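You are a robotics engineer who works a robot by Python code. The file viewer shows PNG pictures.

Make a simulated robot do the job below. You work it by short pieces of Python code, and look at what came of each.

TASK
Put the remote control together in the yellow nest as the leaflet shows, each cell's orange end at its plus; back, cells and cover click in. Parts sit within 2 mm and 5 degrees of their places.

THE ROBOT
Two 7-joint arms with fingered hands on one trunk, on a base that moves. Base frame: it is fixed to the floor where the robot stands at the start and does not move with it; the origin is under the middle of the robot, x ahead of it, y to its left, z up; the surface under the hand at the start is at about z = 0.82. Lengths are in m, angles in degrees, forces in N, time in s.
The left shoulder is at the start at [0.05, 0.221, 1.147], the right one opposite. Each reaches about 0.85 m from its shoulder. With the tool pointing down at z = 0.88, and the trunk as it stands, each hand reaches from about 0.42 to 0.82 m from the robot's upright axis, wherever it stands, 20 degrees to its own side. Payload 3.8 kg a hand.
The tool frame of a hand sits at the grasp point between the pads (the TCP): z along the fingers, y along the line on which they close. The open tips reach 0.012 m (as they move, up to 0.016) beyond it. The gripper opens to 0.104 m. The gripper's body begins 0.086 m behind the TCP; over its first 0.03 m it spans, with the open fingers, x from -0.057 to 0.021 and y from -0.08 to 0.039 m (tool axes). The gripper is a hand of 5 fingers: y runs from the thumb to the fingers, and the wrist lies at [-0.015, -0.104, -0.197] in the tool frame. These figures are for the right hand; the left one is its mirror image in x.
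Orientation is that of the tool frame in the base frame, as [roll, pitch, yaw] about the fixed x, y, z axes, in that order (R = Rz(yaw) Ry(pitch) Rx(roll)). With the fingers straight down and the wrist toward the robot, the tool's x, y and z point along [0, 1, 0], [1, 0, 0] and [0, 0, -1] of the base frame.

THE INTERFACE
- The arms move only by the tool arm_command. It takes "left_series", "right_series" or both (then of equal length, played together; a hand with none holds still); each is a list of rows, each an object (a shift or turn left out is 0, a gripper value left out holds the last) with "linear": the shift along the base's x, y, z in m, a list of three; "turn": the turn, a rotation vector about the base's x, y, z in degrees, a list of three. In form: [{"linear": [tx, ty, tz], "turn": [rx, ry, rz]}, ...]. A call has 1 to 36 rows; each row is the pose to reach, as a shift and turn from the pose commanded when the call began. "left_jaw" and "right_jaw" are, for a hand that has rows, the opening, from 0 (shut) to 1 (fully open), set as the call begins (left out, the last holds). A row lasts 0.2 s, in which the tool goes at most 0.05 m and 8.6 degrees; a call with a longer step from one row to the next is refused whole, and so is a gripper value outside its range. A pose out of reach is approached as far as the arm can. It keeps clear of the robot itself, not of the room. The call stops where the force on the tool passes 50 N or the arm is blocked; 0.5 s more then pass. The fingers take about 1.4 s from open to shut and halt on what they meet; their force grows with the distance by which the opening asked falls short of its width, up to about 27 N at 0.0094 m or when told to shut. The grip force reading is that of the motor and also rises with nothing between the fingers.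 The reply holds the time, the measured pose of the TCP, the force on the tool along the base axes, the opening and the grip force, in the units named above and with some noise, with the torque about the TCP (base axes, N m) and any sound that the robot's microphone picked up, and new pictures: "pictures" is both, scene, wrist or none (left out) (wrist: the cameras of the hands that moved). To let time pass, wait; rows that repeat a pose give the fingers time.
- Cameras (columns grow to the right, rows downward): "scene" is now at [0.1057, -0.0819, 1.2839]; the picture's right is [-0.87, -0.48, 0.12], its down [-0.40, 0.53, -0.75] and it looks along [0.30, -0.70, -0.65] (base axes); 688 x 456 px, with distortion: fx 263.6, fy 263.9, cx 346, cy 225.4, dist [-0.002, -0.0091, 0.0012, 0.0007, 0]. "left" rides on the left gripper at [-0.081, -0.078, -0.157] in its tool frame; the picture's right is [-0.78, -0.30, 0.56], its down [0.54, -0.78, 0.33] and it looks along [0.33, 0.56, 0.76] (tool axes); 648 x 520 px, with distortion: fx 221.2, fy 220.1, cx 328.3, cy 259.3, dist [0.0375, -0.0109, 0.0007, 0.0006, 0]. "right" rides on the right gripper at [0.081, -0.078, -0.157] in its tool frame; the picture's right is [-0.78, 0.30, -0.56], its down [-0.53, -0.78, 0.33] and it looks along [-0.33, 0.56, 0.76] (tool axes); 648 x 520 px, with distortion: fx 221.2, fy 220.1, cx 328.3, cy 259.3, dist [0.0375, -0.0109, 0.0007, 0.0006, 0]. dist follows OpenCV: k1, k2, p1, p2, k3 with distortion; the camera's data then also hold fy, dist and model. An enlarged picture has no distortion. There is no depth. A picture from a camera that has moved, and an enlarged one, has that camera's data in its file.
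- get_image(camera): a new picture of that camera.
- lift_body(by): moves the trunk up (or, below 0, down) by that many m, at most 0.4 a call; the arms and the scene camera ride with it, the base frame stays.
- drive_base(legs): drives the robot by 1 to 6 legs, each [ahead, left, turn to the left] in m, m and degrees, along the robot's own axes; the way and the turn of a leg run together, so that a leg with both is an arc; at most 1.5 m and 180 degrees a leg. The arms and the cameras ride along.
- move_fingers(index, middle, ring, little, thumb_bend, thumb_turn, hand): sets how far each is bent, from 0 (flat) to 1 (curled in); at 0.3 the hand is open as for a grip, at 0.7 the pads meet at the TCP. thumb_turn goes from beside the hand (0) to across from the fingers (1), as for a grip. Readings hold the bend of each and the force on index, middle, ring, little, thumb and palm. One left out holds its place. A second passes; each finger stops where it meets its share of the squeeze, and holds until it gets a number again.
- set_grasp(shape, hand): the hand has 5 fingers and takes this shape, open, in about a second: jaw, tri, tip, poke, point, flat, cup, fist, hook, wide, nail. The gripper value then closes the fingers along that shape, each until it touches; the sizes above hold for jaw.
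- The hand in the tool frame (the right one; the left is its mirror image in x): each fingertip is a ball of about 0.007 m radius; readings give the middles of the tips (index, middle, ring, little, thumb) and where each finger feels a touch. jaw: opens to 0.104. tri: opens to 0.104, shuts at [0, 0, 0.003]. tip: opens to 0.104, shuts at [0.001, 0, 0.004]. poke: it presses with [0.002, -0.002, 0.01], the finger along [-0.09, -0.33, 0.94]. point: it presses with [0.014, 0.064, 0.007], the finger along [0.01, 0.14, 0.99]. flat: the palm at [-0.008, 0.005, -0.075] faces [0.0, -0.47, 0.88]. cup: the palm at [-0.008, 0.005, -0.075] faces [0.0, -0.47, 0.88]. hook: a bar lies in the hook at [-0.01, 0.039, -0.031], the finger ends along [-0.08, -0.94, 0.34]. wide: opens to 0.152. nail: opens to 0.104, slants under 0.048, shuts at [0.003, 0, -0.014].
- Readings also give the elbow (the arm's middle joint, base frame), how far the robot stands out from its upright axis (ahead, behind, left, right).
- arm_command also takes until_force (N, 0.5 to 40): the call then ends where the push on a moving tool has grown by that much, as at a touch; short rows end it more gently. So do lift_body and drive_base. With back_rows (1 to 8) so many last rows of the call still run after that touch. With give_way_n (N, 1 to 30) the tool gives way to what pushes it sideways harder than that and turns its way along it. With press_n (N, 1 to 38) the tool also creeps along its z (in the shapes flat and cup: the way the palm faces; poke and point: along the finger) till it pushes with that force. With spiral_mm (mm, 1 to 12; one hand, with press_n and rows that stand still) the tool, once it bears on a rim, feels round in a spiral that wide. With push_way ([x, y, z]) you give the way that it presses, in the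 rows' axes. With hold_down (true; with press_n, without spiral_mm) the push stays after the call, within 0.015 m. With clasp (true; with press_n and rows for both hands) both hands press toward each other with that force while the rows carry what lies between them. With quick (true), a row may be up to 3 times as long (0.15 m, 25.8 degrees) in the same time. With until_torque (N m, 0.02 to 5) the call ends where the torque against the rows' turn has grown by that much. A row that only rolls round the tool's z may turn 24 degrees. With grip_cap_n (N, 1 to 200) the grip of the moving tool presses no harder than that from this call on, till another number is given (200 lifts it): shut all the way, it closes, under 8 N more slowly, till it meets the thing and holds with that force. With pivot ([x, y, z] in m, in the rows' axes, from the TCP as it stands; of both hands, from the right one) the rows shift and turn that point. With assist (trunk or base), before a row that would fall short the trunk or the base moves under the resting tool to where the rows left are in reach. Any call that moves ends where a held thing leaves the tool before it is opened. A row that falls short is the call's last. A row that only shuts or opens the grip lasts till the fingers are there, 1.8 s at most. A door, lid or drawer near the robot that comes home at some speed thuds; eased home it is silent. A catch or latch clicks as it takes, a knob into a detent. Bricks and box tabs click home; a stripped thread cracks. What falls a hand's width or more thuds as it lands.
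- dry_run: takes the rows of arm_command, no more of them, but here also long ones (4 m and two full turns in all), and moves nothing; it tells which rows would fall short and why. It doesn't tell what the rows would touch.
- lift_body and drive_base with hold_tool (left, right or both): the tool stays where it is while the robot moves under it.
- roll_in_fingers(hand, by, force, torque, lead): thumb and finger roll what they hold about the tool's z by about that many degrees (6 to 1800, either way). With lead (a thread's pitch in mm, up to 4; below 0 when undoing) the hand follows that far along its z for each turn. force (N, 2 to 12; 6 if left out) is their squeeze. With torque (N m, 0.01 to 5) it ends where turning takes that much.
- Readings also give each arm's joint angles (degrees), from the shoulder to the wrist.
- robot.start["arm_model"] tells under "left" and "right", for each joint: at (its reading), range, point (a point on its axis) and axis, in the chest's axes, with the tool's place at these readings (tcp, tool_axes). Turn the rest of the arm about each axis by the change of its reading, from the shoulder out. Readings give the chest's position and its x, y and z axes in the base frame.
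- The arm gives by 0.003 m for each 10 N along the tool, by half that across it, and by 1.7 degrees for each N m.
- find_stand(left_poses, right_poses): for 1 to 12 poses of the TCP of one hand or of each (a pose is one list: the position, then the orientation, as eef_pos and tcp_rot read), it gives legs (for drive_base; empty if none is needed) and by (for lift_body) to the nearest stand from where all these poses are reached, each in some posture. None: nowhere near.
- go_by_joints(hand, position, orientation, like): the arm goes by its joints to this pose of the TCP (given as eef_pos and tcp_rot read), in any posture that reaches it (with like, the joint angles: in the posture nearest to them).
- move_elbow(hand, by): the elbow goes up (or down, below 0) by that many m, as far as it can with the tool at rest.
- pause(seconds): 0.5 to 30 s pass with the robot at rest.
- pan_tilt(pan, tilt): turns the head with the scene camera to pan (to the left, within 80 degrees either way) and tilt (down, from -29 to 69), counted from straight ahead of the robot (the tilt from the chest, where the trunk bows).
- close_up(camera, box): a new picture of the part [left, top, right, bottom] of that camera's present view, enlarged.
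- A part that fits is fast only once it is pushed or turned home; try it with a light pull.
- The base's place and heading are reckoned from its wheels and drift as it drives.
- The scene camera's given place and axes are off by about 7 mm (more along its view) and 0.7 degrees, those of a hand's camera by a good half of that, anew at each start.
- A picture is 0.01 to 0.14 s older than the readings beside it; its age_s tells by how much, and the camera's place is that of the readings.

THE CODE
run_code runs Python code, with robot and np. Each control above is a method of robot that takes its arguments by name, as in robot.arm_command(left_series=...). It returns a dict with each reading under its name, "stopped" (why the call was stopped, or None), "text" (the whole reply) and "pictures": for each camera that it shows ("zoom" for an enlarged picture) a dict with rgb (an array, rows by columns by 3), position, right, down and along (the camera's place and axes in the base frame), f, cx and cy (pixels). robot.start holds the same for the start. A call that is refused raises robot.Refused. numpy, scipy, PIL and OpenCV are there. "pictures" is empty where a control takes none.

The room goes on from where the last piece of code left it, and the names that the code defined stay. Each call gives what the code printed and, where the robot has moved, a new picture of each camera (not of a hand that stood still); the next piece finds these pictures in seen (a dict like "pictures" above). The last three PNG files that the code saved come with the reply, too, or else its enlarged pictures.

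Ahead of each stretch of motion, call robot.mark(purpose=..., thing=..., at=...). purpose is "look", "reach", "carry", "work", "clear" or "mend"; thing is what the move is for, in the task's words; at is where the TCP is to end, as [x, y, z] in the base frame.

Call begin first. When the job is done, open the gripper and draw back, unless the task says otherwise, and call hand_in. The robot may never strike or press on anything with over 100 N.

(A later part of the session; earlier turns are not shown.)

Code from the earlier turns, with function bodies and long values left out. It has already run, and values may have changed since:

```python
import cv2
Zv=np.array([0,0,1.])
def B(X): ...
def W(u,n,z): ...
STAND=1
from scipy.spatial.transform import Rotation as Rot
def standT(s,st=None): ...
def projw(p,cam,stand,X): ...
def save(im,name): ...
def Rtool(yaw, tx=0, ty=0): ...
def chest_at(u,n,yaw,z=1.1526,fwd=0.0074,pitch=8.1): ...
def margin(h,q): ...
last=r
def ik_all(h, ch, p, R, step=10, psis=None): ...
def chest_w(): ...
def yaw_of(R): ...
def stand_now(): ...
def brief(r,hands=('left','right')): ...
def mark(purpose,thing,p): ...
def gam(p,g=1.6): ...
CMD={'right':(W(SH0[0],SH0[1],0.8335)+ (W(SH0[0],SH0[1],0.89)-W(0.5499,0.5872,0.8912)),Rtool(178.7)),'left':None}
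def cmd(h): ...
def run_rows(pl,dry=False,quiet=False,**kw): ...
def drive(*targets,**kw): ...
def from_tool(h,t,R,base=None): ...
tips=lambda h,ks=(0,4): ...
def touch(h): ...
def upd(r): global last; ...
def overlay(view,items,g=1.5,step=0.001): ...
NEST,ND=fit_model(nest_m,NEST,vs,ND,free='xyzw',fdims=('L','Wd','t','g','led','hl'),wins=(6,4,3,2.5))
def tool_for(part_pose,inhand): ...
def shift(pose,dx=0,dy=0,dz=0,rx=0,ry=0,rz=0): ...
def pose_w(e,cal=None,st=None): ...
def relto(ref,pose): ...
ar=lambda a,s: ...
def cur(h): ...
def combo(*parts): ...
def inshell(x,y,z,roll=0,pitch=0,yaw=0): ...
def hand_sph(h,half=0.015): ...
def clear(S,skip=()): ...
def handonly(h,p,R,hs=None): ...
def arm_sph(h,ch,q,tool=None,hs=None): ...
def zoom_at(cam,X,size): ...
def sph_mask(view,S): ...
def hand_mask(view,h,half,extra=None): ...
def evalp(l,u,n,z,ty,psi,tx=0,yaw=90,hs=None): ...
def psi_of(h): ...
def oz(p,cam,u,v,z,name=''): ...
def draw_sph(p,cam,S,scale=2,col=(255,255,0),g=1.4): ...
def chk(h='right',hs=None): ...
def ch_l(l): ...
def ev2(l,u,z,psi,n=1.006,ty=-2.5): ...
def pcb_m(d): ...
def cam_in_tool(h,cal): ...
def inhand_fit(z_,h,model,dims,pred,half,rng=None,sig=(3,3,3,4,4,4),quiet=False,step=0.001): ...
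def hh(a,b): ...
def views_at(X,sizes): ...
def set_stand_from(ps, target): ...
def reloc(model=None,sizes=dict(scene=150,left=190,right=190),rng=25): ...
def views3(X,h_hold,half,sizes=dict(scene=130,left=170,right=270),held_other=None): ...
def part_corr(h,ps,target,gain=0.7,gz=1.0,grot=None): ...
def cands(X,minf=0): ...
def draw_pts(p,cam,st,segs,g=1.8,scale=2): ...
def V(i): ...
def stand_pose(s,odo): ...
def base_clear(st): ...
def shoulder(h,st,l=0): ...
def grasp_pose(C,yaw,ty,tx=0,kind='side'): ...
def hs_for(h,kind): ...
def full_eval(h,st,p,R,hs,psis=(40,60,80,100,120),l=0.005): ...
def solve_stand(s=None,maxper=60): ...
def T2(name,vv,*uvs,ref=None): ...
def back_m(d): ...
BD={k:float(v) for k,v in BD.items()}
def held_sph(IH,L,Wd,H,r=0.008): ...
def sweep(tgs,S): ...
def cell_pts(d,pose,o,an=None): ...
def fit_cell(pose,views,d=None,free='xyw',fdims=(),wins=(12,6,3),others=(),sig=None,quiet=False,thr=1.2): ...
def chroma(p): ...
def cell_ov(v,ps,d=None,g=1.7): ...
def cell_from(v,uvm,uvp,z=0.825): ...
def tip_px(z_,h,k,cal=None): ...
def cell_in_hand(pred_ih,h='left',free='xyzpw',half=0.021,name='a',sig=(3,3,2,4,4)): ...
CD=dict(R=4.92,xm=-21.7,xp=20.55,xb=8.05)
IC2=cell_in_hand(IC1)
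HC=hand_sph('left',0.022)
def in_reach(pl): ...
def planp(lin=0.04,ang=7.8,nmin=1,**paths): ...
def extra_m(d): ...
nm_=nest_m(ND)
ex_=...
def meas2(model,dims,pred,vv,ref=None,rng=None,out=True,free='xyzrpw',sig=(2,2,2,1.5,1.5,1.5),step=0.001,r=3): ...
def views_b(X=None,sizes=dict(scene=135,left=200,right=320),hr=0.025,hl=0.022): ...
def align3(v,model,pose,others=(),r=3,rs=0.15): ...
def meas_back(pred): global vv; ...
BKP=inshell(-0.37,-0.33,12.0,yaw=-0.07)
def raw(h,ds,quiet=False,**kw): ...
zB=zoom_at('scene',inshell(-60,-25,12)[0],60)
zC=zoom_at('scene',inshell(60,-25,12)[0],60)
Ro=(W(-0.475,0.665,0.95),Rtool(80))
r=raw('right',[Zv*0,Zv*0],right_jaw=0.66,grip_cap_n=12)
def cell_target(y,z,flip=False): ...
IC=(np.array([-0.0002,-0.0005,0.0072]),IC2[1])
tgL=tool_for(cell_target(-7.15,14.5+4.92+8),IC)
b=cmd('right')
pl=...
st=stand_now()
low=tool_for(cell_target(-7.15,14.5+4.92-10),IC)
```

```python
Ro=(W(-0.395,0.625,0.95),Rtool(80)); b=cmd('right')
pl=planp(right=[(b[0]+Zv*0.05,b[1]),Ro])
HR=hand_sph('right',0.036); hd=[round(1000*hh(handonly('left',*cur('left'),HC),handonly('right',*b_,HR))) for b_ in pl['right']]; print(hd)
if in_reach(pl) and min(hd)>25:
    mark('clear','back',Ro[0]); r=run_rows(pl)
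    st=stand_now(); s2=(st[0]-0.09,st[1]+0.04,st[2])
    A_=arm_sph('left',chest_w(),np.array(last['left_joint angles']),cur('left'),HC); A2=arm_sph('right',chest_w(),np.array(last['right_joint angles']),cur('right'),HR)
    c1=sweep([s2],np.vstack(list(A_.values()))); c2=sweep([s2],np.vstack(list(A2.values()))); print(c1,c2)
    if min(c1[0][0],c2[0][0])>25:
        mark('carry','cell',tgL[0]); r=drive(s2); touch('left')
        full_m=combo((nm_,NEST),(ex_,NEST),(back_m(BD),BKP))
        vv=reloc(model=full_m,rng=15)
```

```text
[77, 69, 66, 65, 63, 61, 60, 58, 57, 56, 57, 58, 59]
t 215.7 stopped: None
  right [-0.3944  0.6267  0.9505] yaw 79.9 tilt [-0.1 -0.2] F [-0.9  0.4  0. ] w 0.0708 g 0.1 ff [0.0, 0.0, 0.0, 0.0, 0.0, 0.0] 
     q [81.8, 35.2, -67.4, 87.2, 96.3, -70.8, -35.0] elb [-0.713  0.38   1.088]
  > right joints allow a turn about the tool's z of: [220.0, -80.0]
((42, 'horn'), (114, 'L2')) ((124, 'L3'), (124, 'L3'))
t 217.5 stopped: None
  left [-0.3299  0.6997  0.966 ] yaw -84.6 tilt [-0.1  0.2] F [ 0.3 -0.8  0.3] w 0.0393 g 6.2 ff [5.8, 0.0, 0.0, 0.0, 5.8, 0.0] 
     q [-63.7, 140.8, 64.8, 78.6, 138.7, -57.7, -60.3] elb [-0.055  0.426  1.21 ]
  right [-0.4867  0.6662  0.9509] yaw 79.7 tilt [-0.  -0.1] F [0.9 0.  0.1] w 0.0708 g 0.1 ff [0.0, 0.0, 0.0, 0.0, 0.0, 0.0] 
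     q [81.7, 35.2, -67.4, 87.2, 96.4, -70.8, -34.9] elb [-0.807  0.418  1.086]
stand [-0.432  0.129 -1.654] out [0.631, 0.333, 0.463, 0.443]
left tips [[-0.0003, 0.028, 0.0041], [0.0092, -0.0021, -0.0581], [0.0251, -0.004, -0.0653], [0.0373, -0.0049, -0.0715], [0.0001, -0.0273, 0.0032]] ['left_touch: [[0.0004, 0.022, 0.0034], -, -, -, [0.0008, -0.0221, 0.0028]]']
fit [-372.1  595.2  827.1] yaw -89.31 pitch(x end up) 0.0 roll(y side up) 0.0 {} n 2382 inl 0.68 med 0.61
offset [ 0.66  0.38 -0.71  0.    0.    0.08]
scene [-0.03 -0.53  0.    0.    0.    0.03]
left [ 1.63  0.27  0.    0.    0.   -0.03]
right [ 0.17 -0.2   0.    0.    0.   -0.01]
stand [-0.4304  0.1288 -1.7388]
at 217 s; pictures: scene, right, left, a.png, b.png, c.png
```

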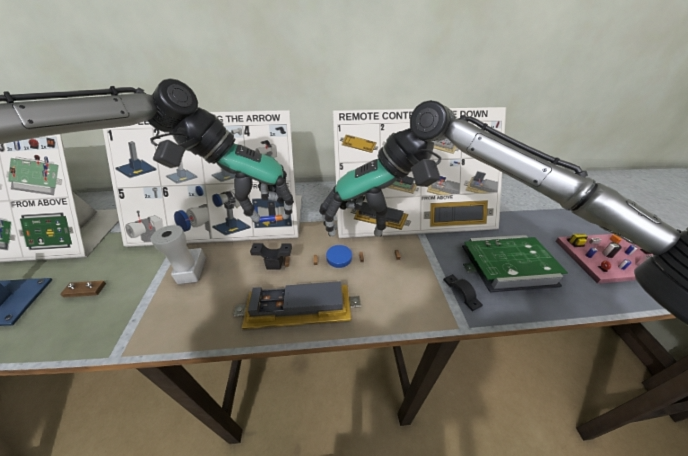

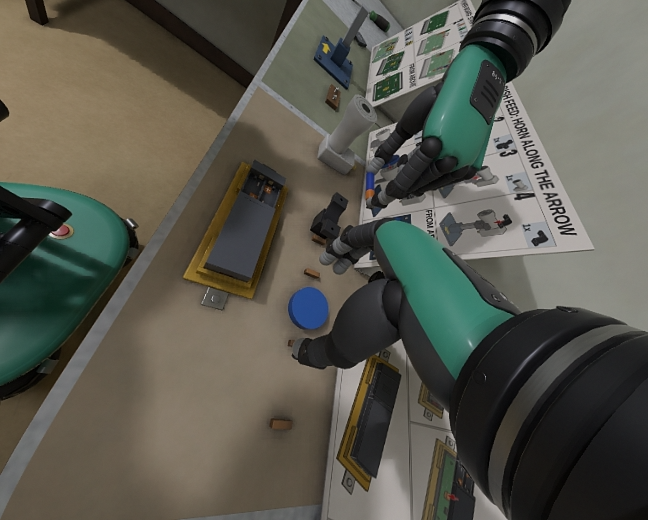

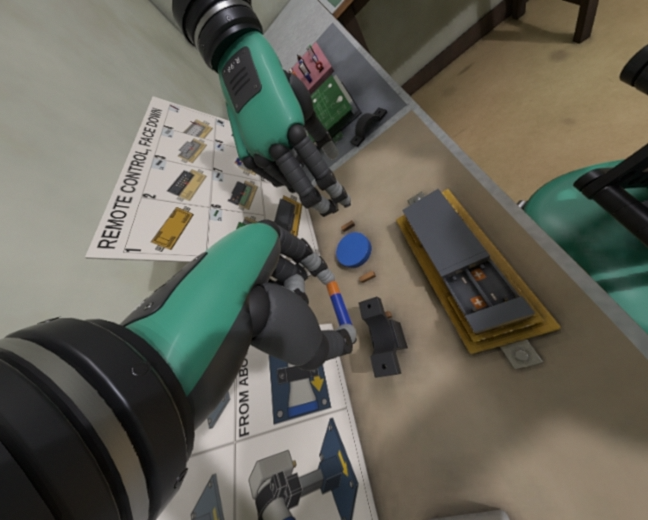

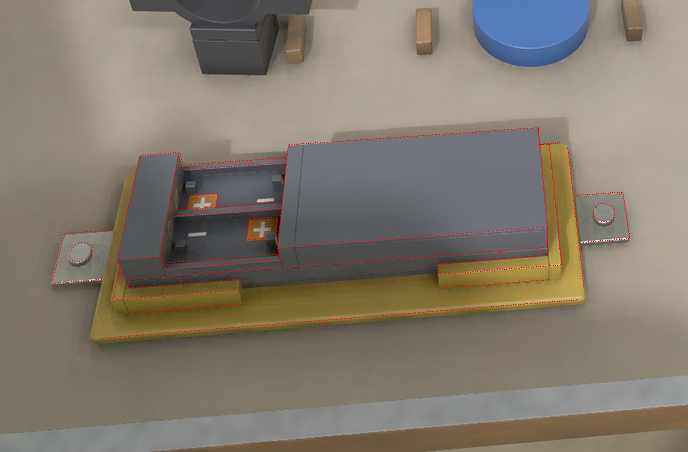

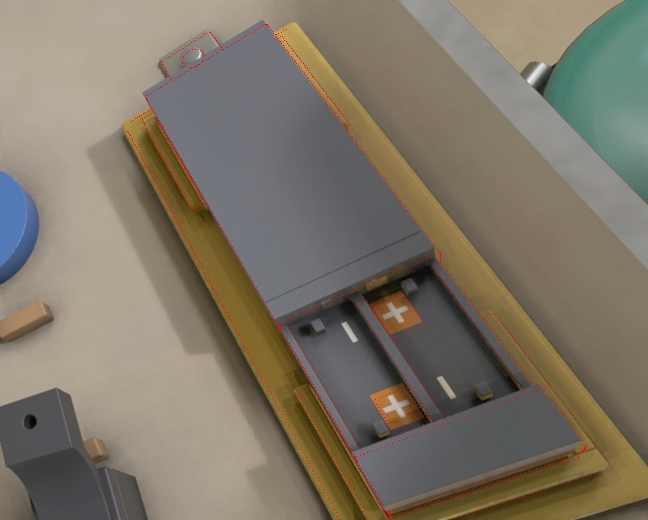

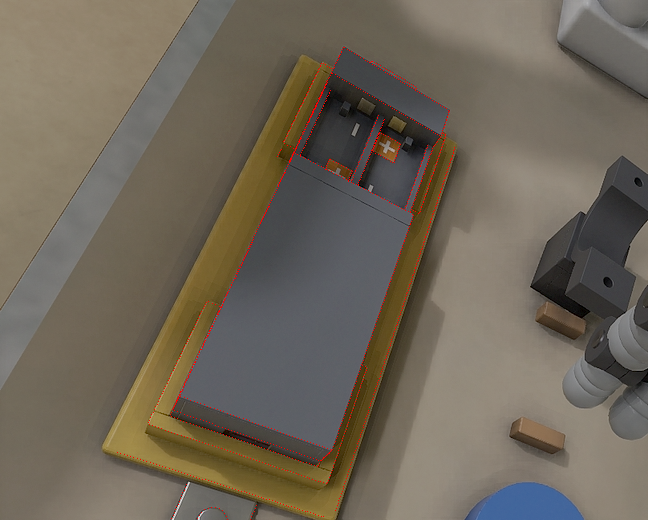

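```python
vv=views_b(sizes=dict(scene=135,left=260,right=220),hr=0.036); BKP=meas2(back_m,BD,BKP,vv,out=False,rng=dict(x=ar(1,0.5),y=ar(1,0.5),z=ar(1,0.5)))
bk_m=lambda d:back_m(BD)
IC5=cell_in_hand(IC2,name='c',free='xypw',sig=(3,3,4,4))
IC=(IC5[0],IC5[1])
def level_cell(ih):
    # keep the cell's roll such that the tool stays upright
    x=ih[1][:,0]; z=np.array([0,0,-1.0]); z-=x*(x@z); z/=np.linalg.norm(z); return ih[0],np.array([x,np.cross(z,x),z]).T
IC=level_cell(IC)
tgL=tool_for(cell_target(-7.15,14.5+4.92+8),IC); print(B(tgL[0]),yaw_of(tgL[1]))
pl=planp(left=[(tgL[0]+W(0,0.01,0.045),tgL[1]),tgL],lin=0.035)
if in_reach(pl):
    r=run_rows(pl); touch('left')
```

```text
fit [-371.4  594.1  840.2] yaw -89.49 pitch(x end up) 0.2 roll(y side up) -0.1 {} n 2893 inl 0.84 med 0.34
pred [-0.37 -0.33 12.    0.    0.   -0.07] 
meas [-0.08 -0.72 12.33 -0.11 -0.15 -0.09]
   w/o scene [ 0.1  -0.8  11.31  0.29 -0.7  -0.11]  align [-0.08 -1.31  1.15  0.    0.   -0.01]
   w/o left [-0.04 -0.68 12.3  -0.16 -0.12 -0.06]  align [1.29 0.97 1.29 0.   0.   0.21]
   w/o right [-0.07 -0.79 12.43 -0.12 -0.24 -0.18]  align [ 1.86 -0.05  4.51  0.    0.   -0.01]
cell [-329.6  700.   958.6] yaw -85.14 pitch(x end up) 0.6 roll(y side up) 0.5 {} n 86 inl 0.83 med 0.49
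in tool [ 0.2 -0.2  7.6] axis [-0.007  1.    -0.008]
[-0.3261  0.5864  0.8751] -89.0728639234725
t 219.0 stopped: None
  left [-0.3242  0.5858  0.8733] yaw -88.9 tilt [ 0.5 -0.3] F [-0.6 -0.  -0.1] w 0.0393 g 6.0 ff [5.9, 0.1, 0.0, 0.0, 5.9, 0.0] 
     q [-58.4, 130.2, 49.1, 106.6, 133.9, -40.0, -60.0] elb [-0.009  0.39   1.208]
  > left joints allow a turn about the tool's z of: [50.0, -30.0]
left tips [[-0.0003, 0.028, 0.0041], [0.0092, -0.0021, -0.0581], [0.0251, -0.004, -0.0653], [0.0373, -0.0049, -0.0715], [0.0001, -0.0273, 0.0032]] ['left_touch: [[0.0004, 0.0218, 0.0038], -, -, -, [0.0003, -0.0226, 0.0042]]']
at 219 s; pictures: scene, left, c.png
```

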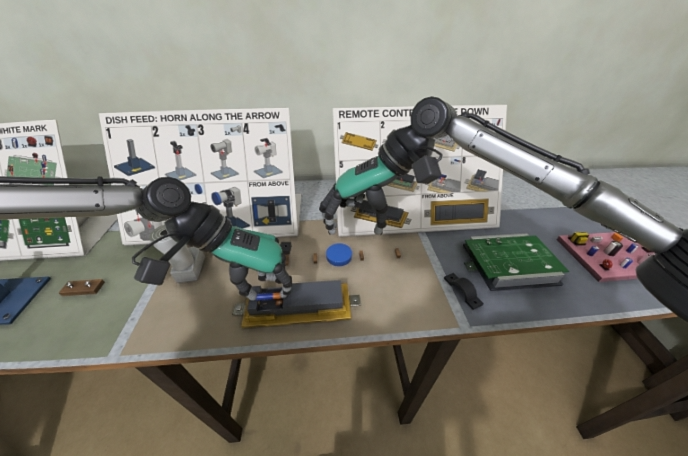

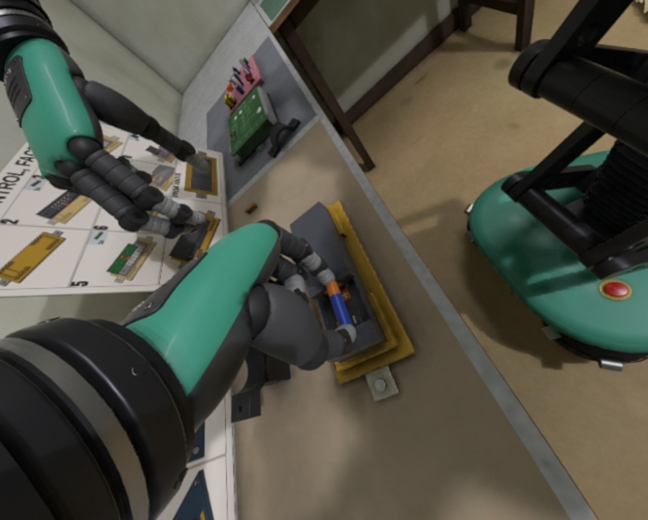

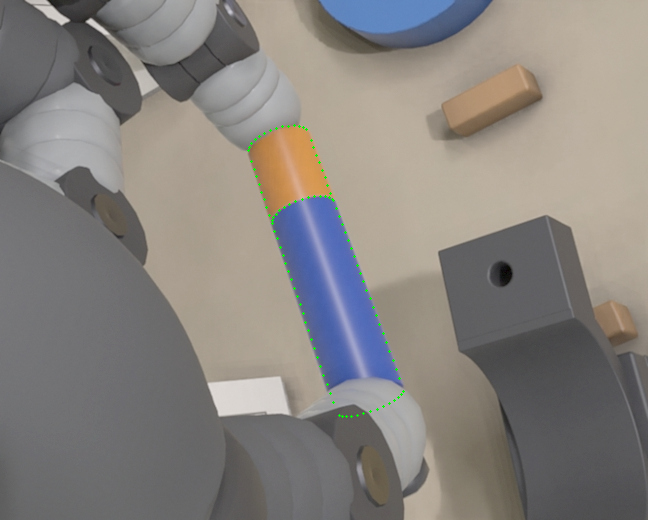

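```python
def bay_views(h='left',hl=0.022,hr=0.036,cell=None,sizes=dict(scene=62,left=130,right=85),extra_cells=()):
    vv=views_at(shift(BKP,-48,0,15)[0],sizes)
    for v in vv:
        hand_mask(v,'right',hr); m=v[0]['_mask']; hand_mask(v,'left',hl); v[0]['_hm']=m|v[0]['_mask']
        S=[np.r_[shift(c,x)[0],0.0075] for c in ([cell] if cell is not None else [])+list(extra_cells) for x in np.linspace(-19,19,9)]
        v[0]['_mask']=v[0]['_hm']|(sph_mask(v,np.array(S)) if S else False)
        al=align3(v,bk_m,BKP,r=3); v[0]['_al']=al
        ft=np.array(last[h+'_fingertips'])[[0,4]]; p_,R_=cur(h); v[0]['_mask']=sph_mask(v,np.c_[ft@R_.T+p_,[0.009,0.0095]])
    return vv
def meas_cell(pred,h='left',extra_cells=(),use=(0,1,2),hl=0.022,wins=(16,8,4,3)):
    global vv
    vv=bay_views(h,hl=hl,cell=pred,extra_cells=extra_cells); oth=[(BKP,back_m(BD)[1])]; vs=[vv[k] for k in use]
    ps,_=fit_cell(pred,vs,free='xyzpw',wins=wins,others=oth,sig=(3,3,3,4,4))
    f=lambda p:np.r_[relto(BKP,p)[:3]+[45.5,0,0],np.degrees(np.arcsin((BKP[1].T@p[1])[2,0])),np.degrees(np.arctan((BKP[1].T@p[1])[1,0]/(BKP[1].T@p[1])[0,0]))].round(2)
    print('pred (x from bay middle,y,z,plus end up,yaw)',f(pred),'\nmeas',f(ps))
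    if len(vs)>2:
        for k in range(3): print('   w/o',vv[k][1],f(fit_cell(ps,vv[:k]+vv[k+1:],free='xyzpw',wins=(3,),others=oth,sig=(3,3,3,4,4),quiet=True)[0]),vv[k][0]['_al'])
    for v,nm in zip(vv,'abc'):
        im=overlay(v,[(back_m(BD),BKP)],g=1.8); X,_,_=cell_pts(CD,ps,pose_w(dict(p=v[0],cam=v[1],stand=v[2]))[1])
        for q in projw(*v,X): cv2.circle(im,(int(round(q[0])),int(round(q[1]))),1,(0,255,0),-1)
        save(im,nm)
    return ps
pc=meas_cell(from_tool('left',*IC))
```

```text
cell [-324.3  586.3  863.7] yaw -88.44 pitch(x end up) -1.9 roll(y side up) -0.3 {} n 173 inl 0.76 med 0.37
pred (x from bay middle,y,z,plus end up,yaw) [-1.99 -7.79 25.59 -0.23  0.22] 
meas [-1.61 -7.4  23.69 -2.05  1.05]
   w/o scene [-2.41 -8.18 25.17  0.3  -0.19] [-0.68  0.72 -1.71 -0.   -0.   -0.07]
   w/o left [ -0.18 -10.9   28.75  -1.14   0.41] [ 0.4  -0.24  0.35 -0.   -0.   -0.17]
   w/o right [-1.62 -7.41 23.71 -2.2   1.12] [ 1.31  0.17  1.52 -0.   -0.   -0.01]
at 219 s; pictures: a.png, b.png, c.png
```

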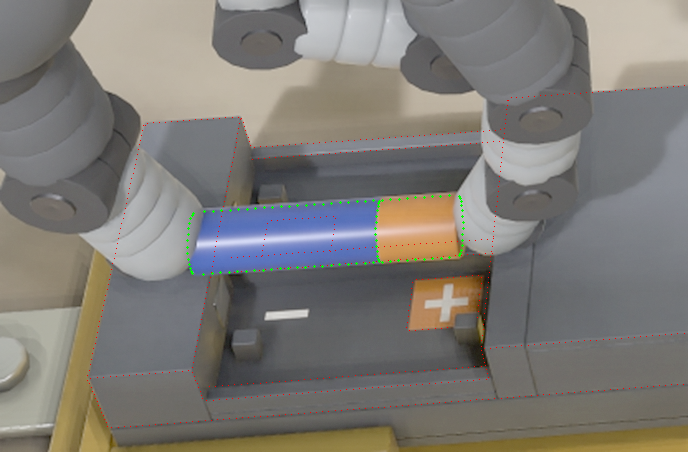

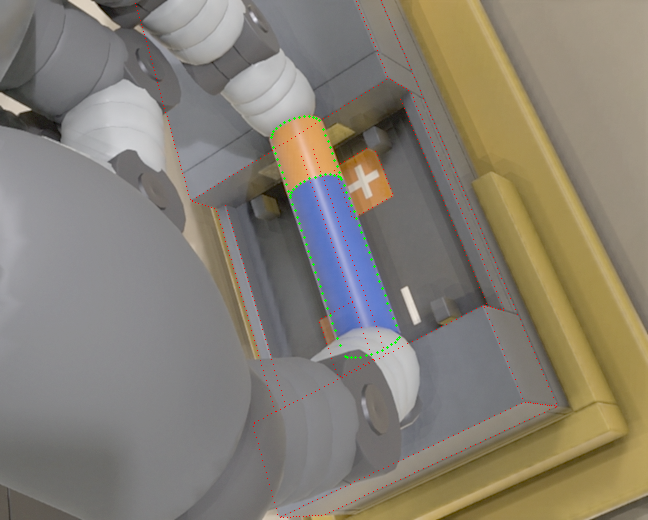

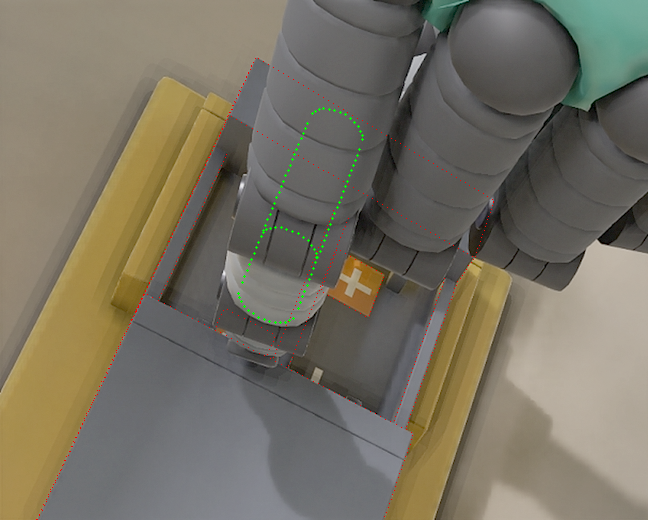

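```python
def bshift(h,dx,dy,dz,yaw=0):
    p,R=cmd(h); return p+BKP[1]@np.array([dx,dy,dz])/1000,Rot.from_euler('z',yaw,degrees=True).as_matrix()@R
tg=bshift('left',1.3,0.3,-3.6,-0.2)
r=run_rows({'left':[(tg[0]+Zv*0.002,tg[1]),(tg[0]+Zv*0.0006,tg[1]),tg]}); touch('left')
def meas_cell2(pred,h='left',extra_cells=(),hl=0.022,free='xyzw'):
    global vv
    vv=bay_views(h,hl=hl,cell=pred,extra_cells=extra_cells); oth=[(BKP,back_m(BD)[1])]
    f=lambda p:np.r_[relto(BKP,p)[:3]+[45.5,0,0],np.degrees(np.arcsin((BKP[1].T@p[1])[2,0])),np.degrees(np.arctan((BKP[1].T@p[1])[1,0]/(BKP[1].T@p[1])[0,0]))].round(2)
    ps,_=fit_cell(pred,vv[:2],free=free,wins=(16,8,4,3),others=oth,sig=[3]*len(free))
    print('pred (x from bay middle,y,z,plus end up,yaw)',f(pred),'\nmeas',f(ps))
    for k in range(2): print('   only',vv[k][1],f(fit_cell(ps,[vv[k]],free='xyw',wins=(5,3),others=oth,sig=(3,3,3),quiet=True)[0]),vv[k][0]['_al'])
    for v,nm in zip(vv,'abc'):
        im=overlay(v,[(back_m(BD),BKP)],g=1.8); X,_,_=cell_pts(CD,ps,pose_w(dict(p=v[0],cam=v[1],stand=v[2]))[1])
        for q in projw(*v,X): cv2.circle(im,(int(round(q[0])),int(round(q[1]))),1,(0,255,0),-1)
        save(im,nm)
    return ps
pc=meas_cell2(shift(cell_target(-7.2,20.7),-0.4))
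```

```text
t 220.0 stopped: None
  left [-0.3269  0.5866  0.8704] yaw -89.4 tilt [ 0.6 -0.4] F [ 0.  -0.1 -1. ] w 0.0393 g 5.6 ff [6.2, 0.0, 0.0, 0.0, 5.8, 0.0] 
     q [-59.1, 130.8, 49.5, 106.1, 134.0, -39.9, -60.6] elb [-0.009  0.391  1.208]
  > left joints allow a turn about the tool's z of: [50.0, -30.0]
left tips [[-0.0003, 0.028, 0.0041], [0.0092, -0.0021, -0.0581], [0.0251, -0.004, -0.0653], [0.0373, -0.0049, -0.0715], [0.0001, -0.0273, 0.0032]] ['left_touch: [[-0.0007, 0.0233, 0.0043], -, -, -, [0.0003, -0.0223, 0.0036]]']
cell [-326.7  587.   860.4] yaw -90.16 pitch(x end up) 0.2 roll(y side up) -0.1 {} n 174 inl 0.83 med 0.32
pred (x from bay middle,y,z,plus end up,yaw) [-0.4 -7.2 20.7  0.   0. ] 
meas [ 0.82 -6.78 20.38  0.   -0.68]
   only scene [ 0.85 -6.66 20.38  0.   -0.9 ] [-0.67  0.72 -1.75  0.   -0.   -0.06]
   only left [ 0.77 -6.86 20.38  0.   -0.54] [ 1.81  0.99  1.06  0.    0.   -0.1 ]
at 220 s; pictures: scene, left, a.png, b.png, c.png
```

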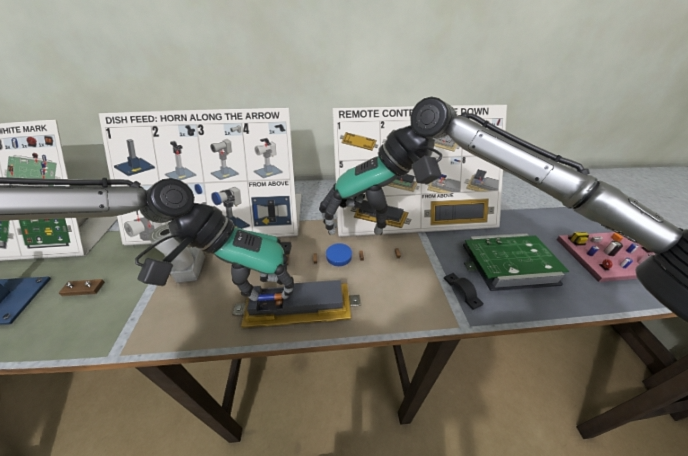

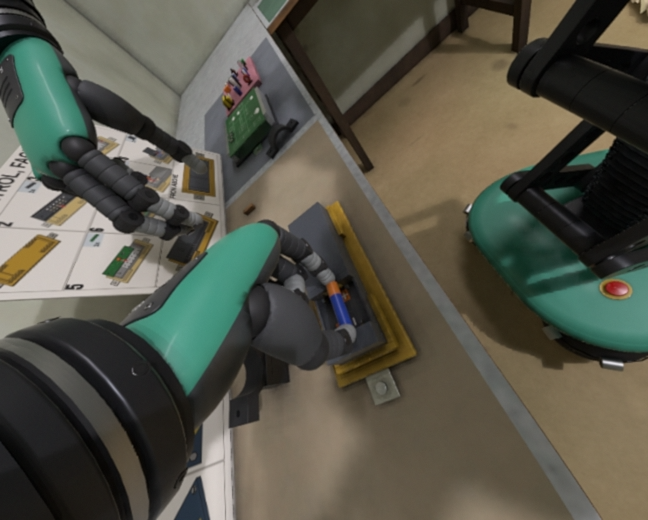

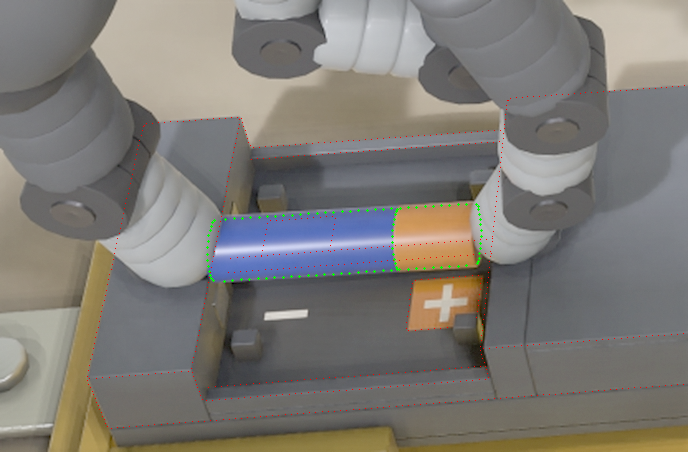

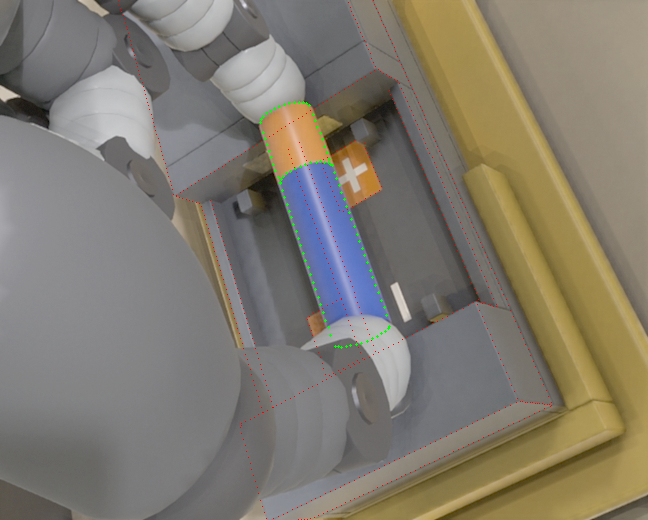

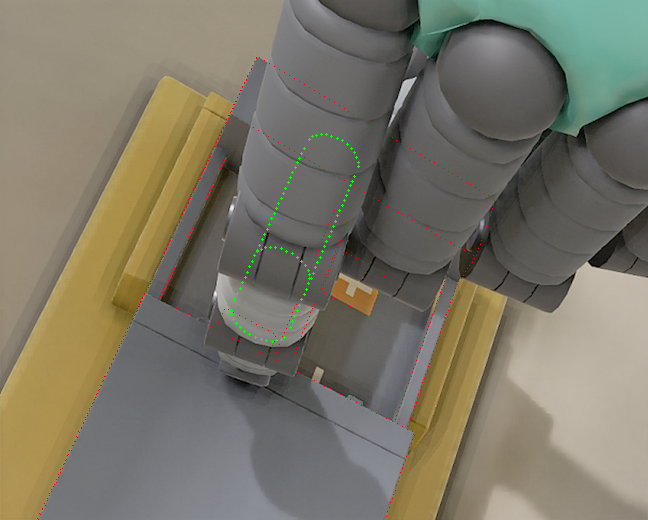

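```python
rows=[bshift('left',-0.5,-0.2,dz) for dz in (-0.3,-0.9,-1.5,-2.1,-2.7,-3.3)]
r=run_rows({'left':rows},until_force=1.5); touch('left')
pc=meas_cell2(shift(cell_target(-7.1,19.0),0.1))
```

```text
t 221.7 stopped: stopped in row 6 (left hand): the force on the tool changed by as much as was asked; the commanded pose now lies on the row's line, as far along as the tool got
  left [-0.3271  0.5868  0.8703] yaw -89.4 tilt [ 0.5 -0.4] F [ 0.1 -0.4  0.8] w 0.0395 g 6.1 ff [7.7, 0.0, 0.1, 0.0, 5.8, 0.0] 
     q [-59.3, 130.8, 49.6, 106.0, 134.1, -40.0, -60.7] elb [-0.009  0.391  1.208]
  > left joints allow a turn about the tool's z of: [50.0, -30.0]
  > stopped in row 6 (left hand): the force on the tool changed by as much as was asked; the commanded pose now lies on the row's line, as far along as the tool got
left tips [[-0.0003, 0.028, 0.0041], [0.0092, -0.0021, -0.0581], [0.0251, -0.004, -0.0653], [0.0373, -0.0049, -0.0715], [0.0001, -0.0273, 0.0032]] ['left_touch: [[-0.0012, 0.0239, 0.006], -, -, -, [0.0003, -0.0222, 0.0038]]']
cell [-326.9  587.1  860.3] yaw -90.21 pitch(x end up) 0.2 roll(y side up) -0.1 {} n 174 inl 0.79 med 0.32
pred (x from bay middle,y,z,plus end up,yaw) [ 0.1 -7.1 19.   0.   0. ] 
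meas [ 0.99 -6.61 20.29  0.   -0.72]
   only scene [ 1.02 -6.49 20.29  0.   -0.92] [-0.76  0.82 -1.88  0.   -0.   -0.07]
   only left [ 0.94 -6.68 20.29  0.   -0.55] [ 1.66  0.95  1.11  0.   -0.   -0.16]
at 222 s; pictures: scene, a.png, b.png, c.png
```

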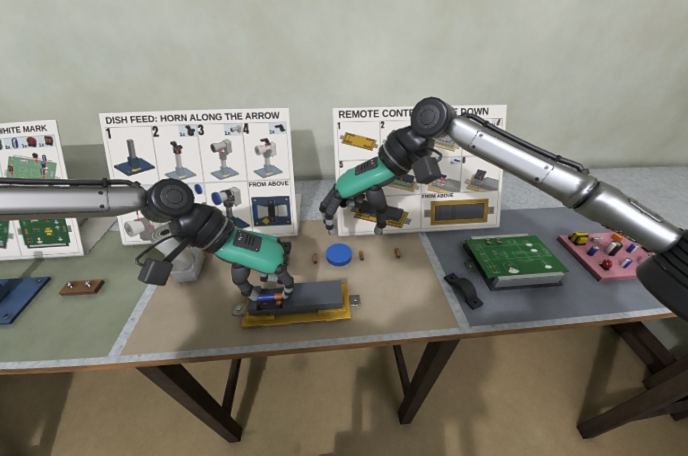

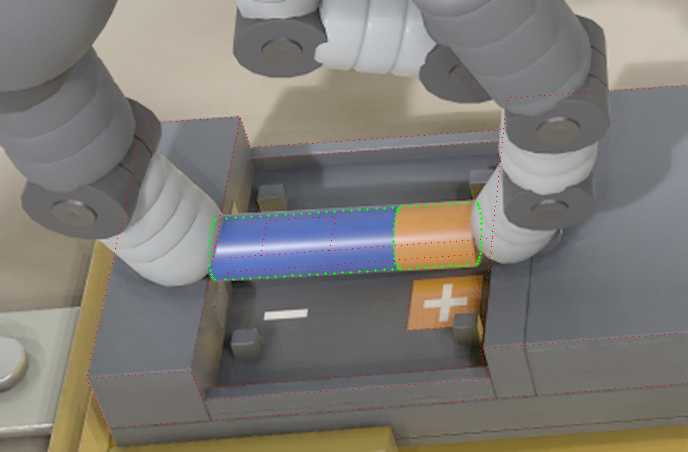

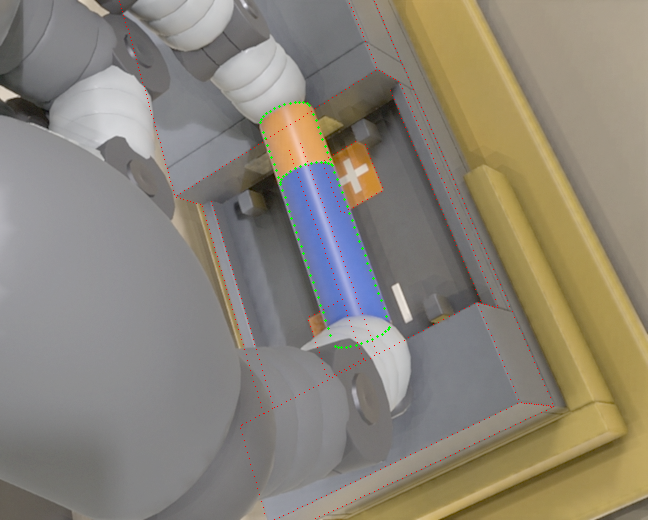

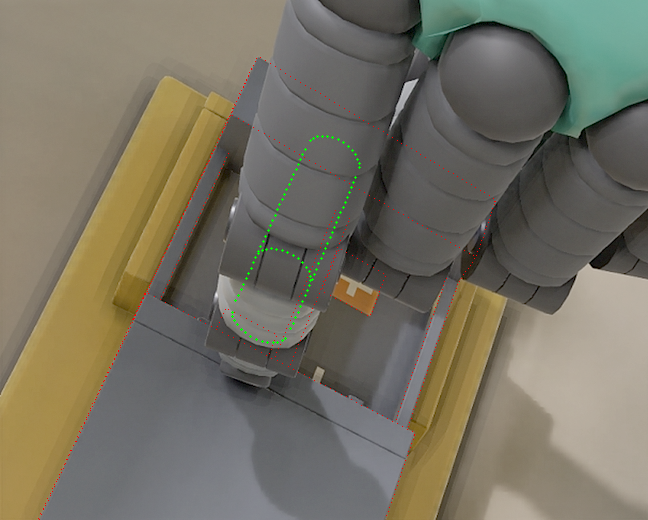

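```python
d=lambda x,y,z:BKP[1]@np.array([x,y,z])/1000
r=raw('left',[d(-0.3,-0.1,0.7),d(-0.8,-0.3,0.9)]); touch('left')
pc=meas_cell2(shift(cell_target(-7.0,20.8),0.1))
```

```text
t 222.3 stopped: None
  left [-0.3267  0.5876  0.8697] yaw -89.4 tilt [ 0.5 -0.3] F [ 0.1  0.8 -0.5] w 0.0389 g 5.6 ff [5.8, 0.0, 0.1, 0.0, 5.6, 0.0] 
     q [-59.2, 130.7, 49.6, 105.9, 134.1, -40.1, -60.8] elb [-0.009  0.391  1.208]
  > left joints allow a turn about the tool's z of: [50.0, -30.0]
left tips [[-0.0003, 0.028, 0.0041], [0.0092, -0.0021, -0.0581], [0.0251, -0.004, -0.0653], [0.0373, -0.0049, -0.0715], [-0.0007, -0.0273, 0.0029]] ['left_touch: [[0.0006, 0.0221, 0.0046], -, -, -, [-0.0009, -0.0219, 0.0032]]']
cell [-325.8  587.1  860.4] yaw -88.55 pitch(x end up) 0.2 roll(y side up) -0.1 {} n 177 inl 0.82 med 0.33
pred (x from bay middle,y,z,plus end up,yaw) [ 0.1 -7.  20.8  0.   0. ] 
meas [-0.07 -6.67 20.36  0.    0.93]
   only scene [-0.05 -6.56 20.36  0.    0.81] [-0.68  0.81 -1.79 -0.   -0.   -0.07]
   only left [-0.12 -6.74 20.36  0.    1.03] [ 1.37  0.46  0.07  0.   -0.   -0.14]
at 222 s; pictures: scene, a.png, b.png, c.png
```

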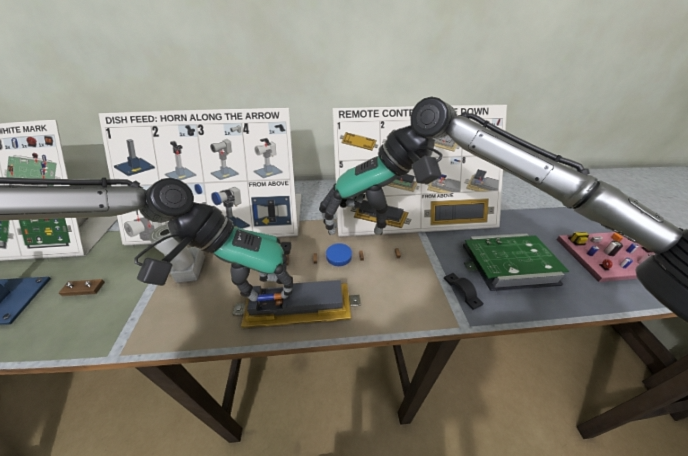

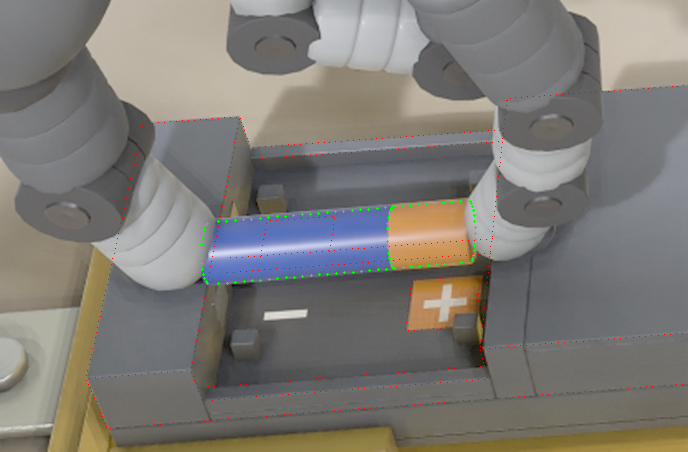

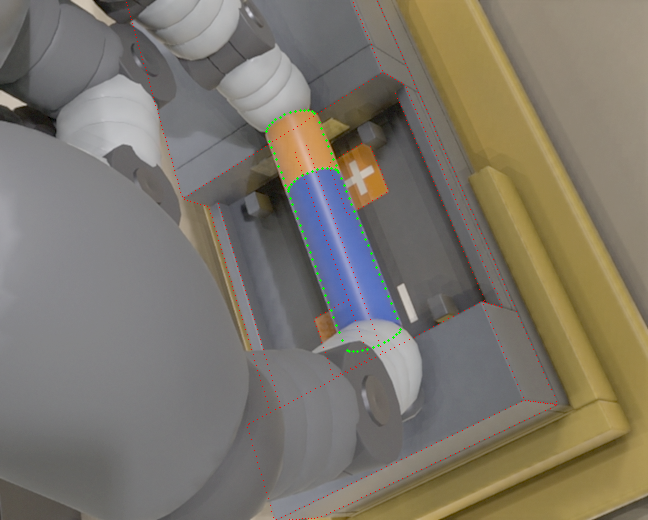

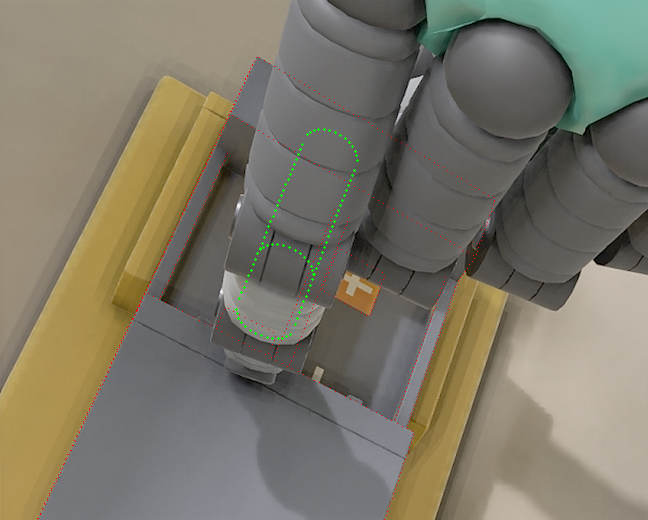

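```python
r=raw('left',[d(0,0,0),d(0,0,0)],left_jaw=0.5); touch('left')
zA=zoom_at('scene',shift(BKP,-45,0,10)[0],62); zB=zoom_at('left',shift(BKP,-45,0,10)[0],130); save(gam(zA,1.8),'a'); save(gam(zB,1.8),'b')
```

```text
t 224.0 stopped: None
  left [-0.3266  0.5876  0.8696] yaw -89.4 tilt [ 0.5 -0.4] F [-0.9 -0.2  0.2] w 0.0518 g 0.1 ff [0.0, 0.0, 0.0, 0.0, 0.0, 0.0] 
     q [-59.2, 130.7, 49.6, 105.9, 134.1, -40.1, -60.7] elb [-0.009  0.391  1.208]
  > left joints allow a turn about the tool's z of: [50.0, -30.0]
left tips [[-0.0003, 0.0326, 0.004], [0.0087, -0.0042, -0.0473], [0.0246, -0.0072, -0.0571], [0.0366, -0.008, -0.0637], [0.0001, -0.0325, 0.0021]] []
at 224 s; pictures: scene, left, a.png, b.png
```

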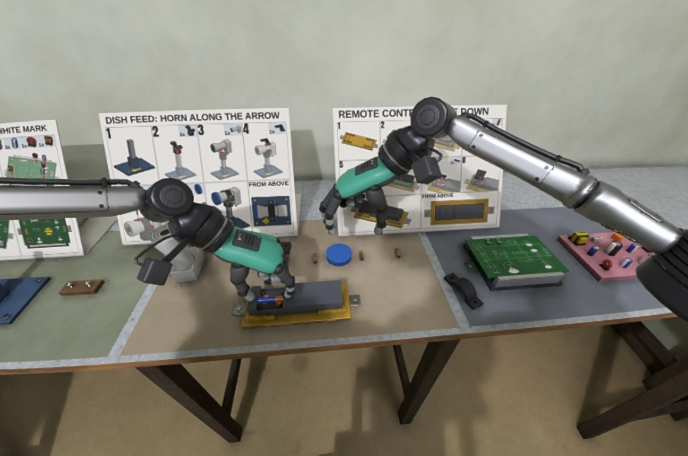

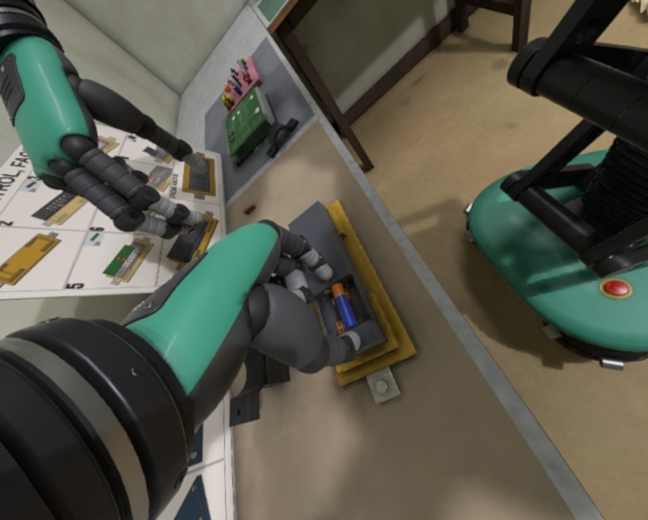

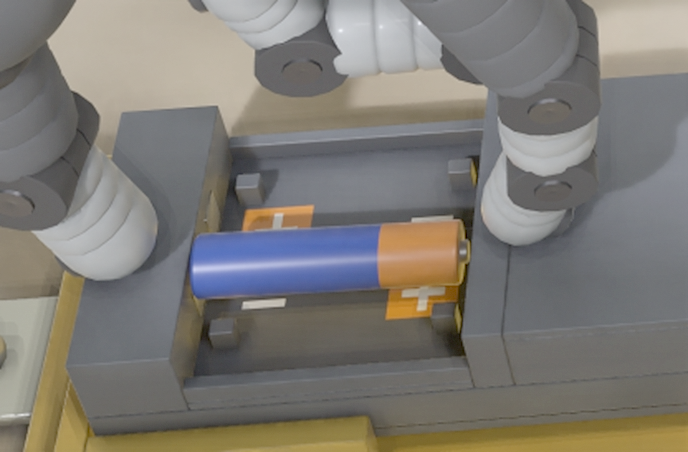

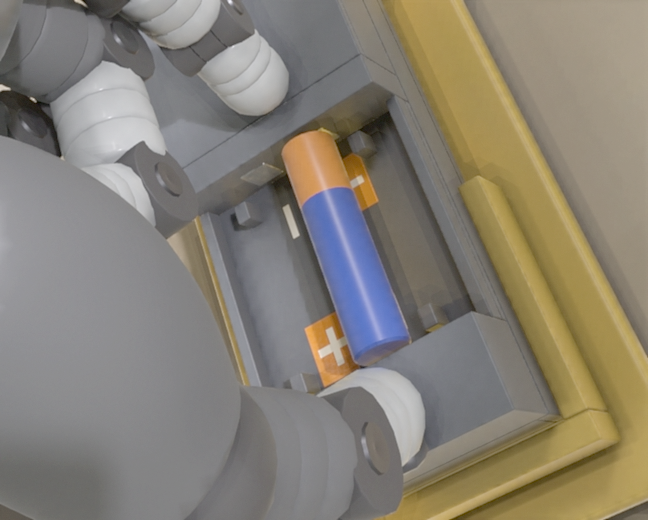

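```python
pc=meas_cell2(shift(cell_target(-7.0,14.5),0.1),hl=0.026,free='xyzpw')
zA=zoom_at('scene',shift(BKP,-64,-7,11)[0],24); zB=zoom_at('scene',shift(BKP,-26,-7,11)[0],24); zC=zoom_at('left',shift(BKP,-26,-3,11)[0],54); zD=zoom_at('left',shift(BKP,-64,-7,11)[0],54)
save(np.hstack([gam(zA,1.9),gam(zB,1.9)]),'b'); save(np.hstack([gam(zC,1.9),gam(zD,1.9)]),'c')
```

```text
cell [-326.   587.1  852.3] yaw -87.38 pitch(x end up) -4.7 roll(y side up) -0.0 {} n 216 inl 0.73 med 0.44
pred (x from bay middle,y,z,plus end up,yaw) [ 0.1 -7.  14.5  0.   0. ] 
meas [ 0.02 -6.61 12.27 -4.84  2.11]
   only scene [ 0.02 -6.53 12.27 -4.84  2.28] [-0.79  0.89 -1.87 -0.   -0.   -0.07]
   only left [-0.02 -6.65 12.27 -4.84  1.99] [ 1.46  0.37  0.01 -0.   -0.   -0.18]
at 224 s; pictures: a.png, b.png, c.png
```

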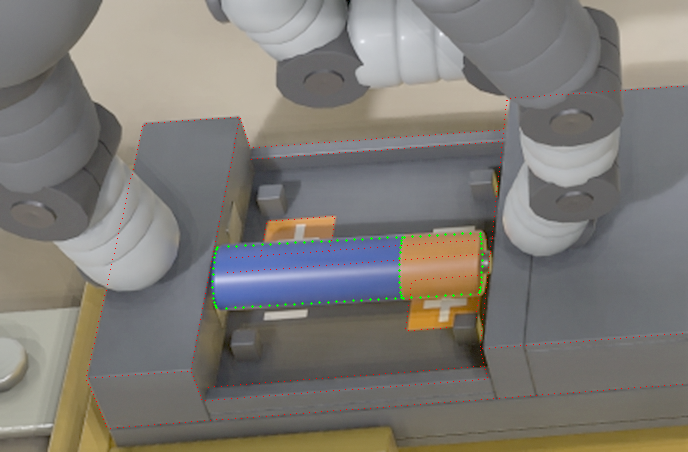

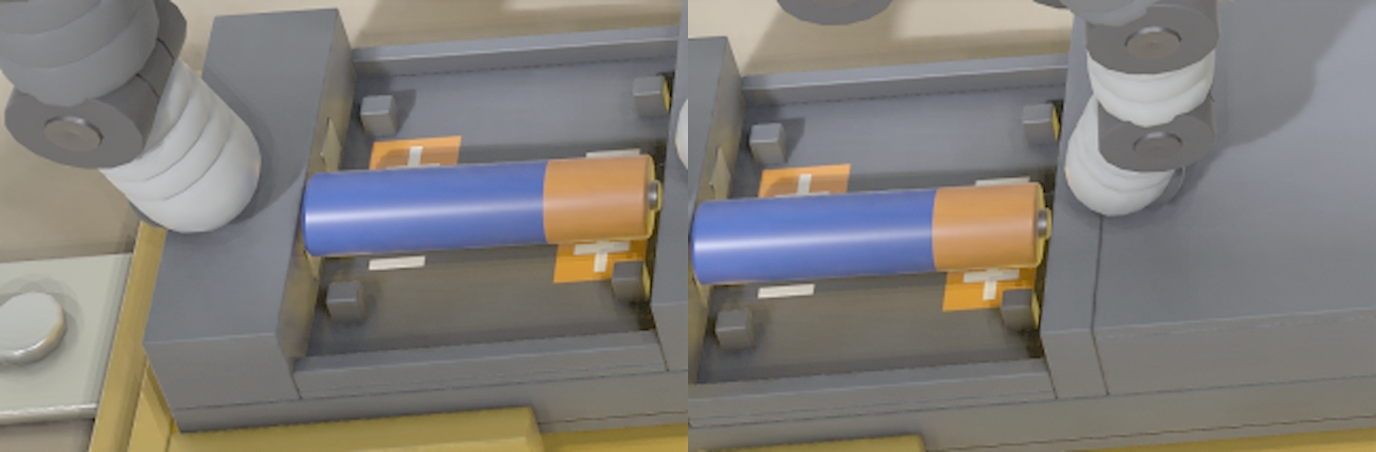

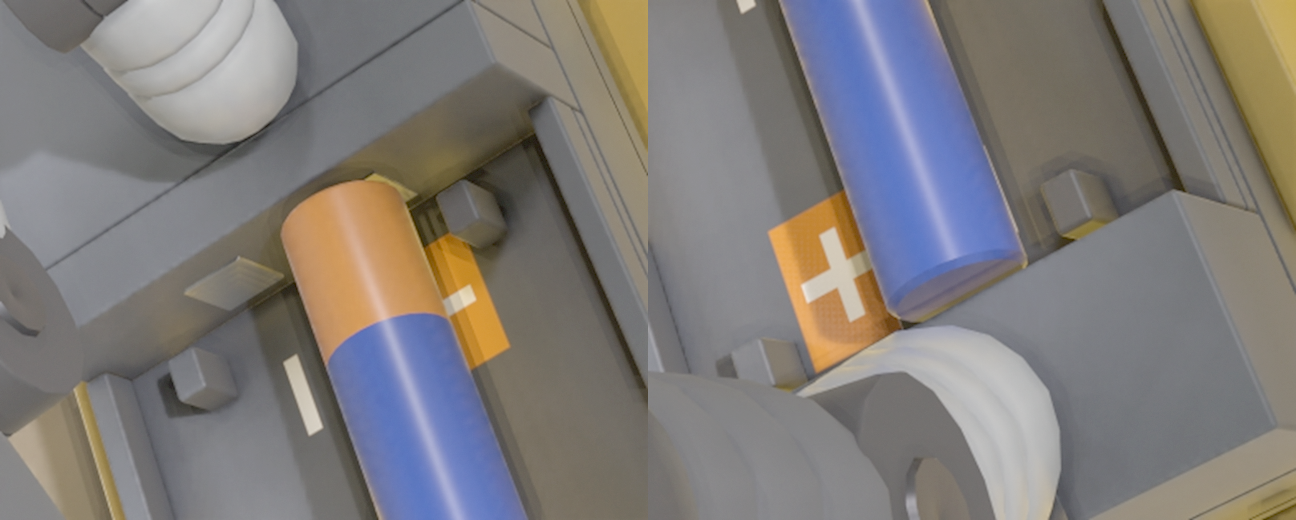

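```python
mark('work','cell',cur('left')[0]-Zv*0.003)
r=raw('left',[d(0,0,4),d(-0.5,-0.2,8),d(-1,-0.3,9)])
r=raw('left',[d(0,0,0)],left_jaw=0.0,grip_cap_n=12); touch('left')
print('tips in bay',[(relto(BKP,(t,BKP[1]))[:3]+[45.5,0,0]).round(1) for t in tips('left')])
zA=zoom_at('scene',shift(BKP,-45,0,16)[0],62); zB=zoom_at('left',shift(BKP,-45,0,14)[0],130); zC=zoom_at('right',shift(BKP,-45,-7,18)[0],66)
save(gam(zA,1.8),'a'); save(np.hstack([gam(zB,1.8),gam(zC,1.8)]),'b')
```

```text
t 225.0 stopped: None
  left [-0.3253  0.5859  0.8786] yaw -89.4 tilt [ 0.5 -0.4] F [0.5 0.2 0.1] w 0.0518 g 0.1 ff [0.0, 0.1, 0.0, 0.0, 0.0, 0.0] 
     q [-58.0, 130.2, 49.7, 106.4, 134.1, -41.0, -60.1] elb [-0.005  0.388  1.209]
  > left joints allow a turn about the tool's z of: [50.0, -30.0]
t 227.3 stopped: None
  left [-0.3254  0.5857  0.8786] yaw -89.4 tilt [ 0.6 -0.4] F [-0.6  0.1 -0.5] w 0.0 g 9.9 ff [0.0, 0.1, 0.0, 0.0, 0.0, 0.0] 
     q [-58.0, 130.2, 49.7, 106.5, 134.1, -41.0, -60.1] elb [-0.005  0.388  1.209]
  > left joints allow a turn about the tool's z of: [50.0, -30.0]
left tips [[-0.0023, 0.0046, 0.0037], [0.0079, -0.0037, -0.047], [0.0244, -0.0069, -0.0552], [0.0373, -0.009, -0.0625], [0.0, -0.0075, 0.004]] []
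tips in bay [array([  4.1, -10.3,  34.8]), array([-8. , -8. , 34.7])]
at 227 s; pictures: scene, left, a.png, b.png
```

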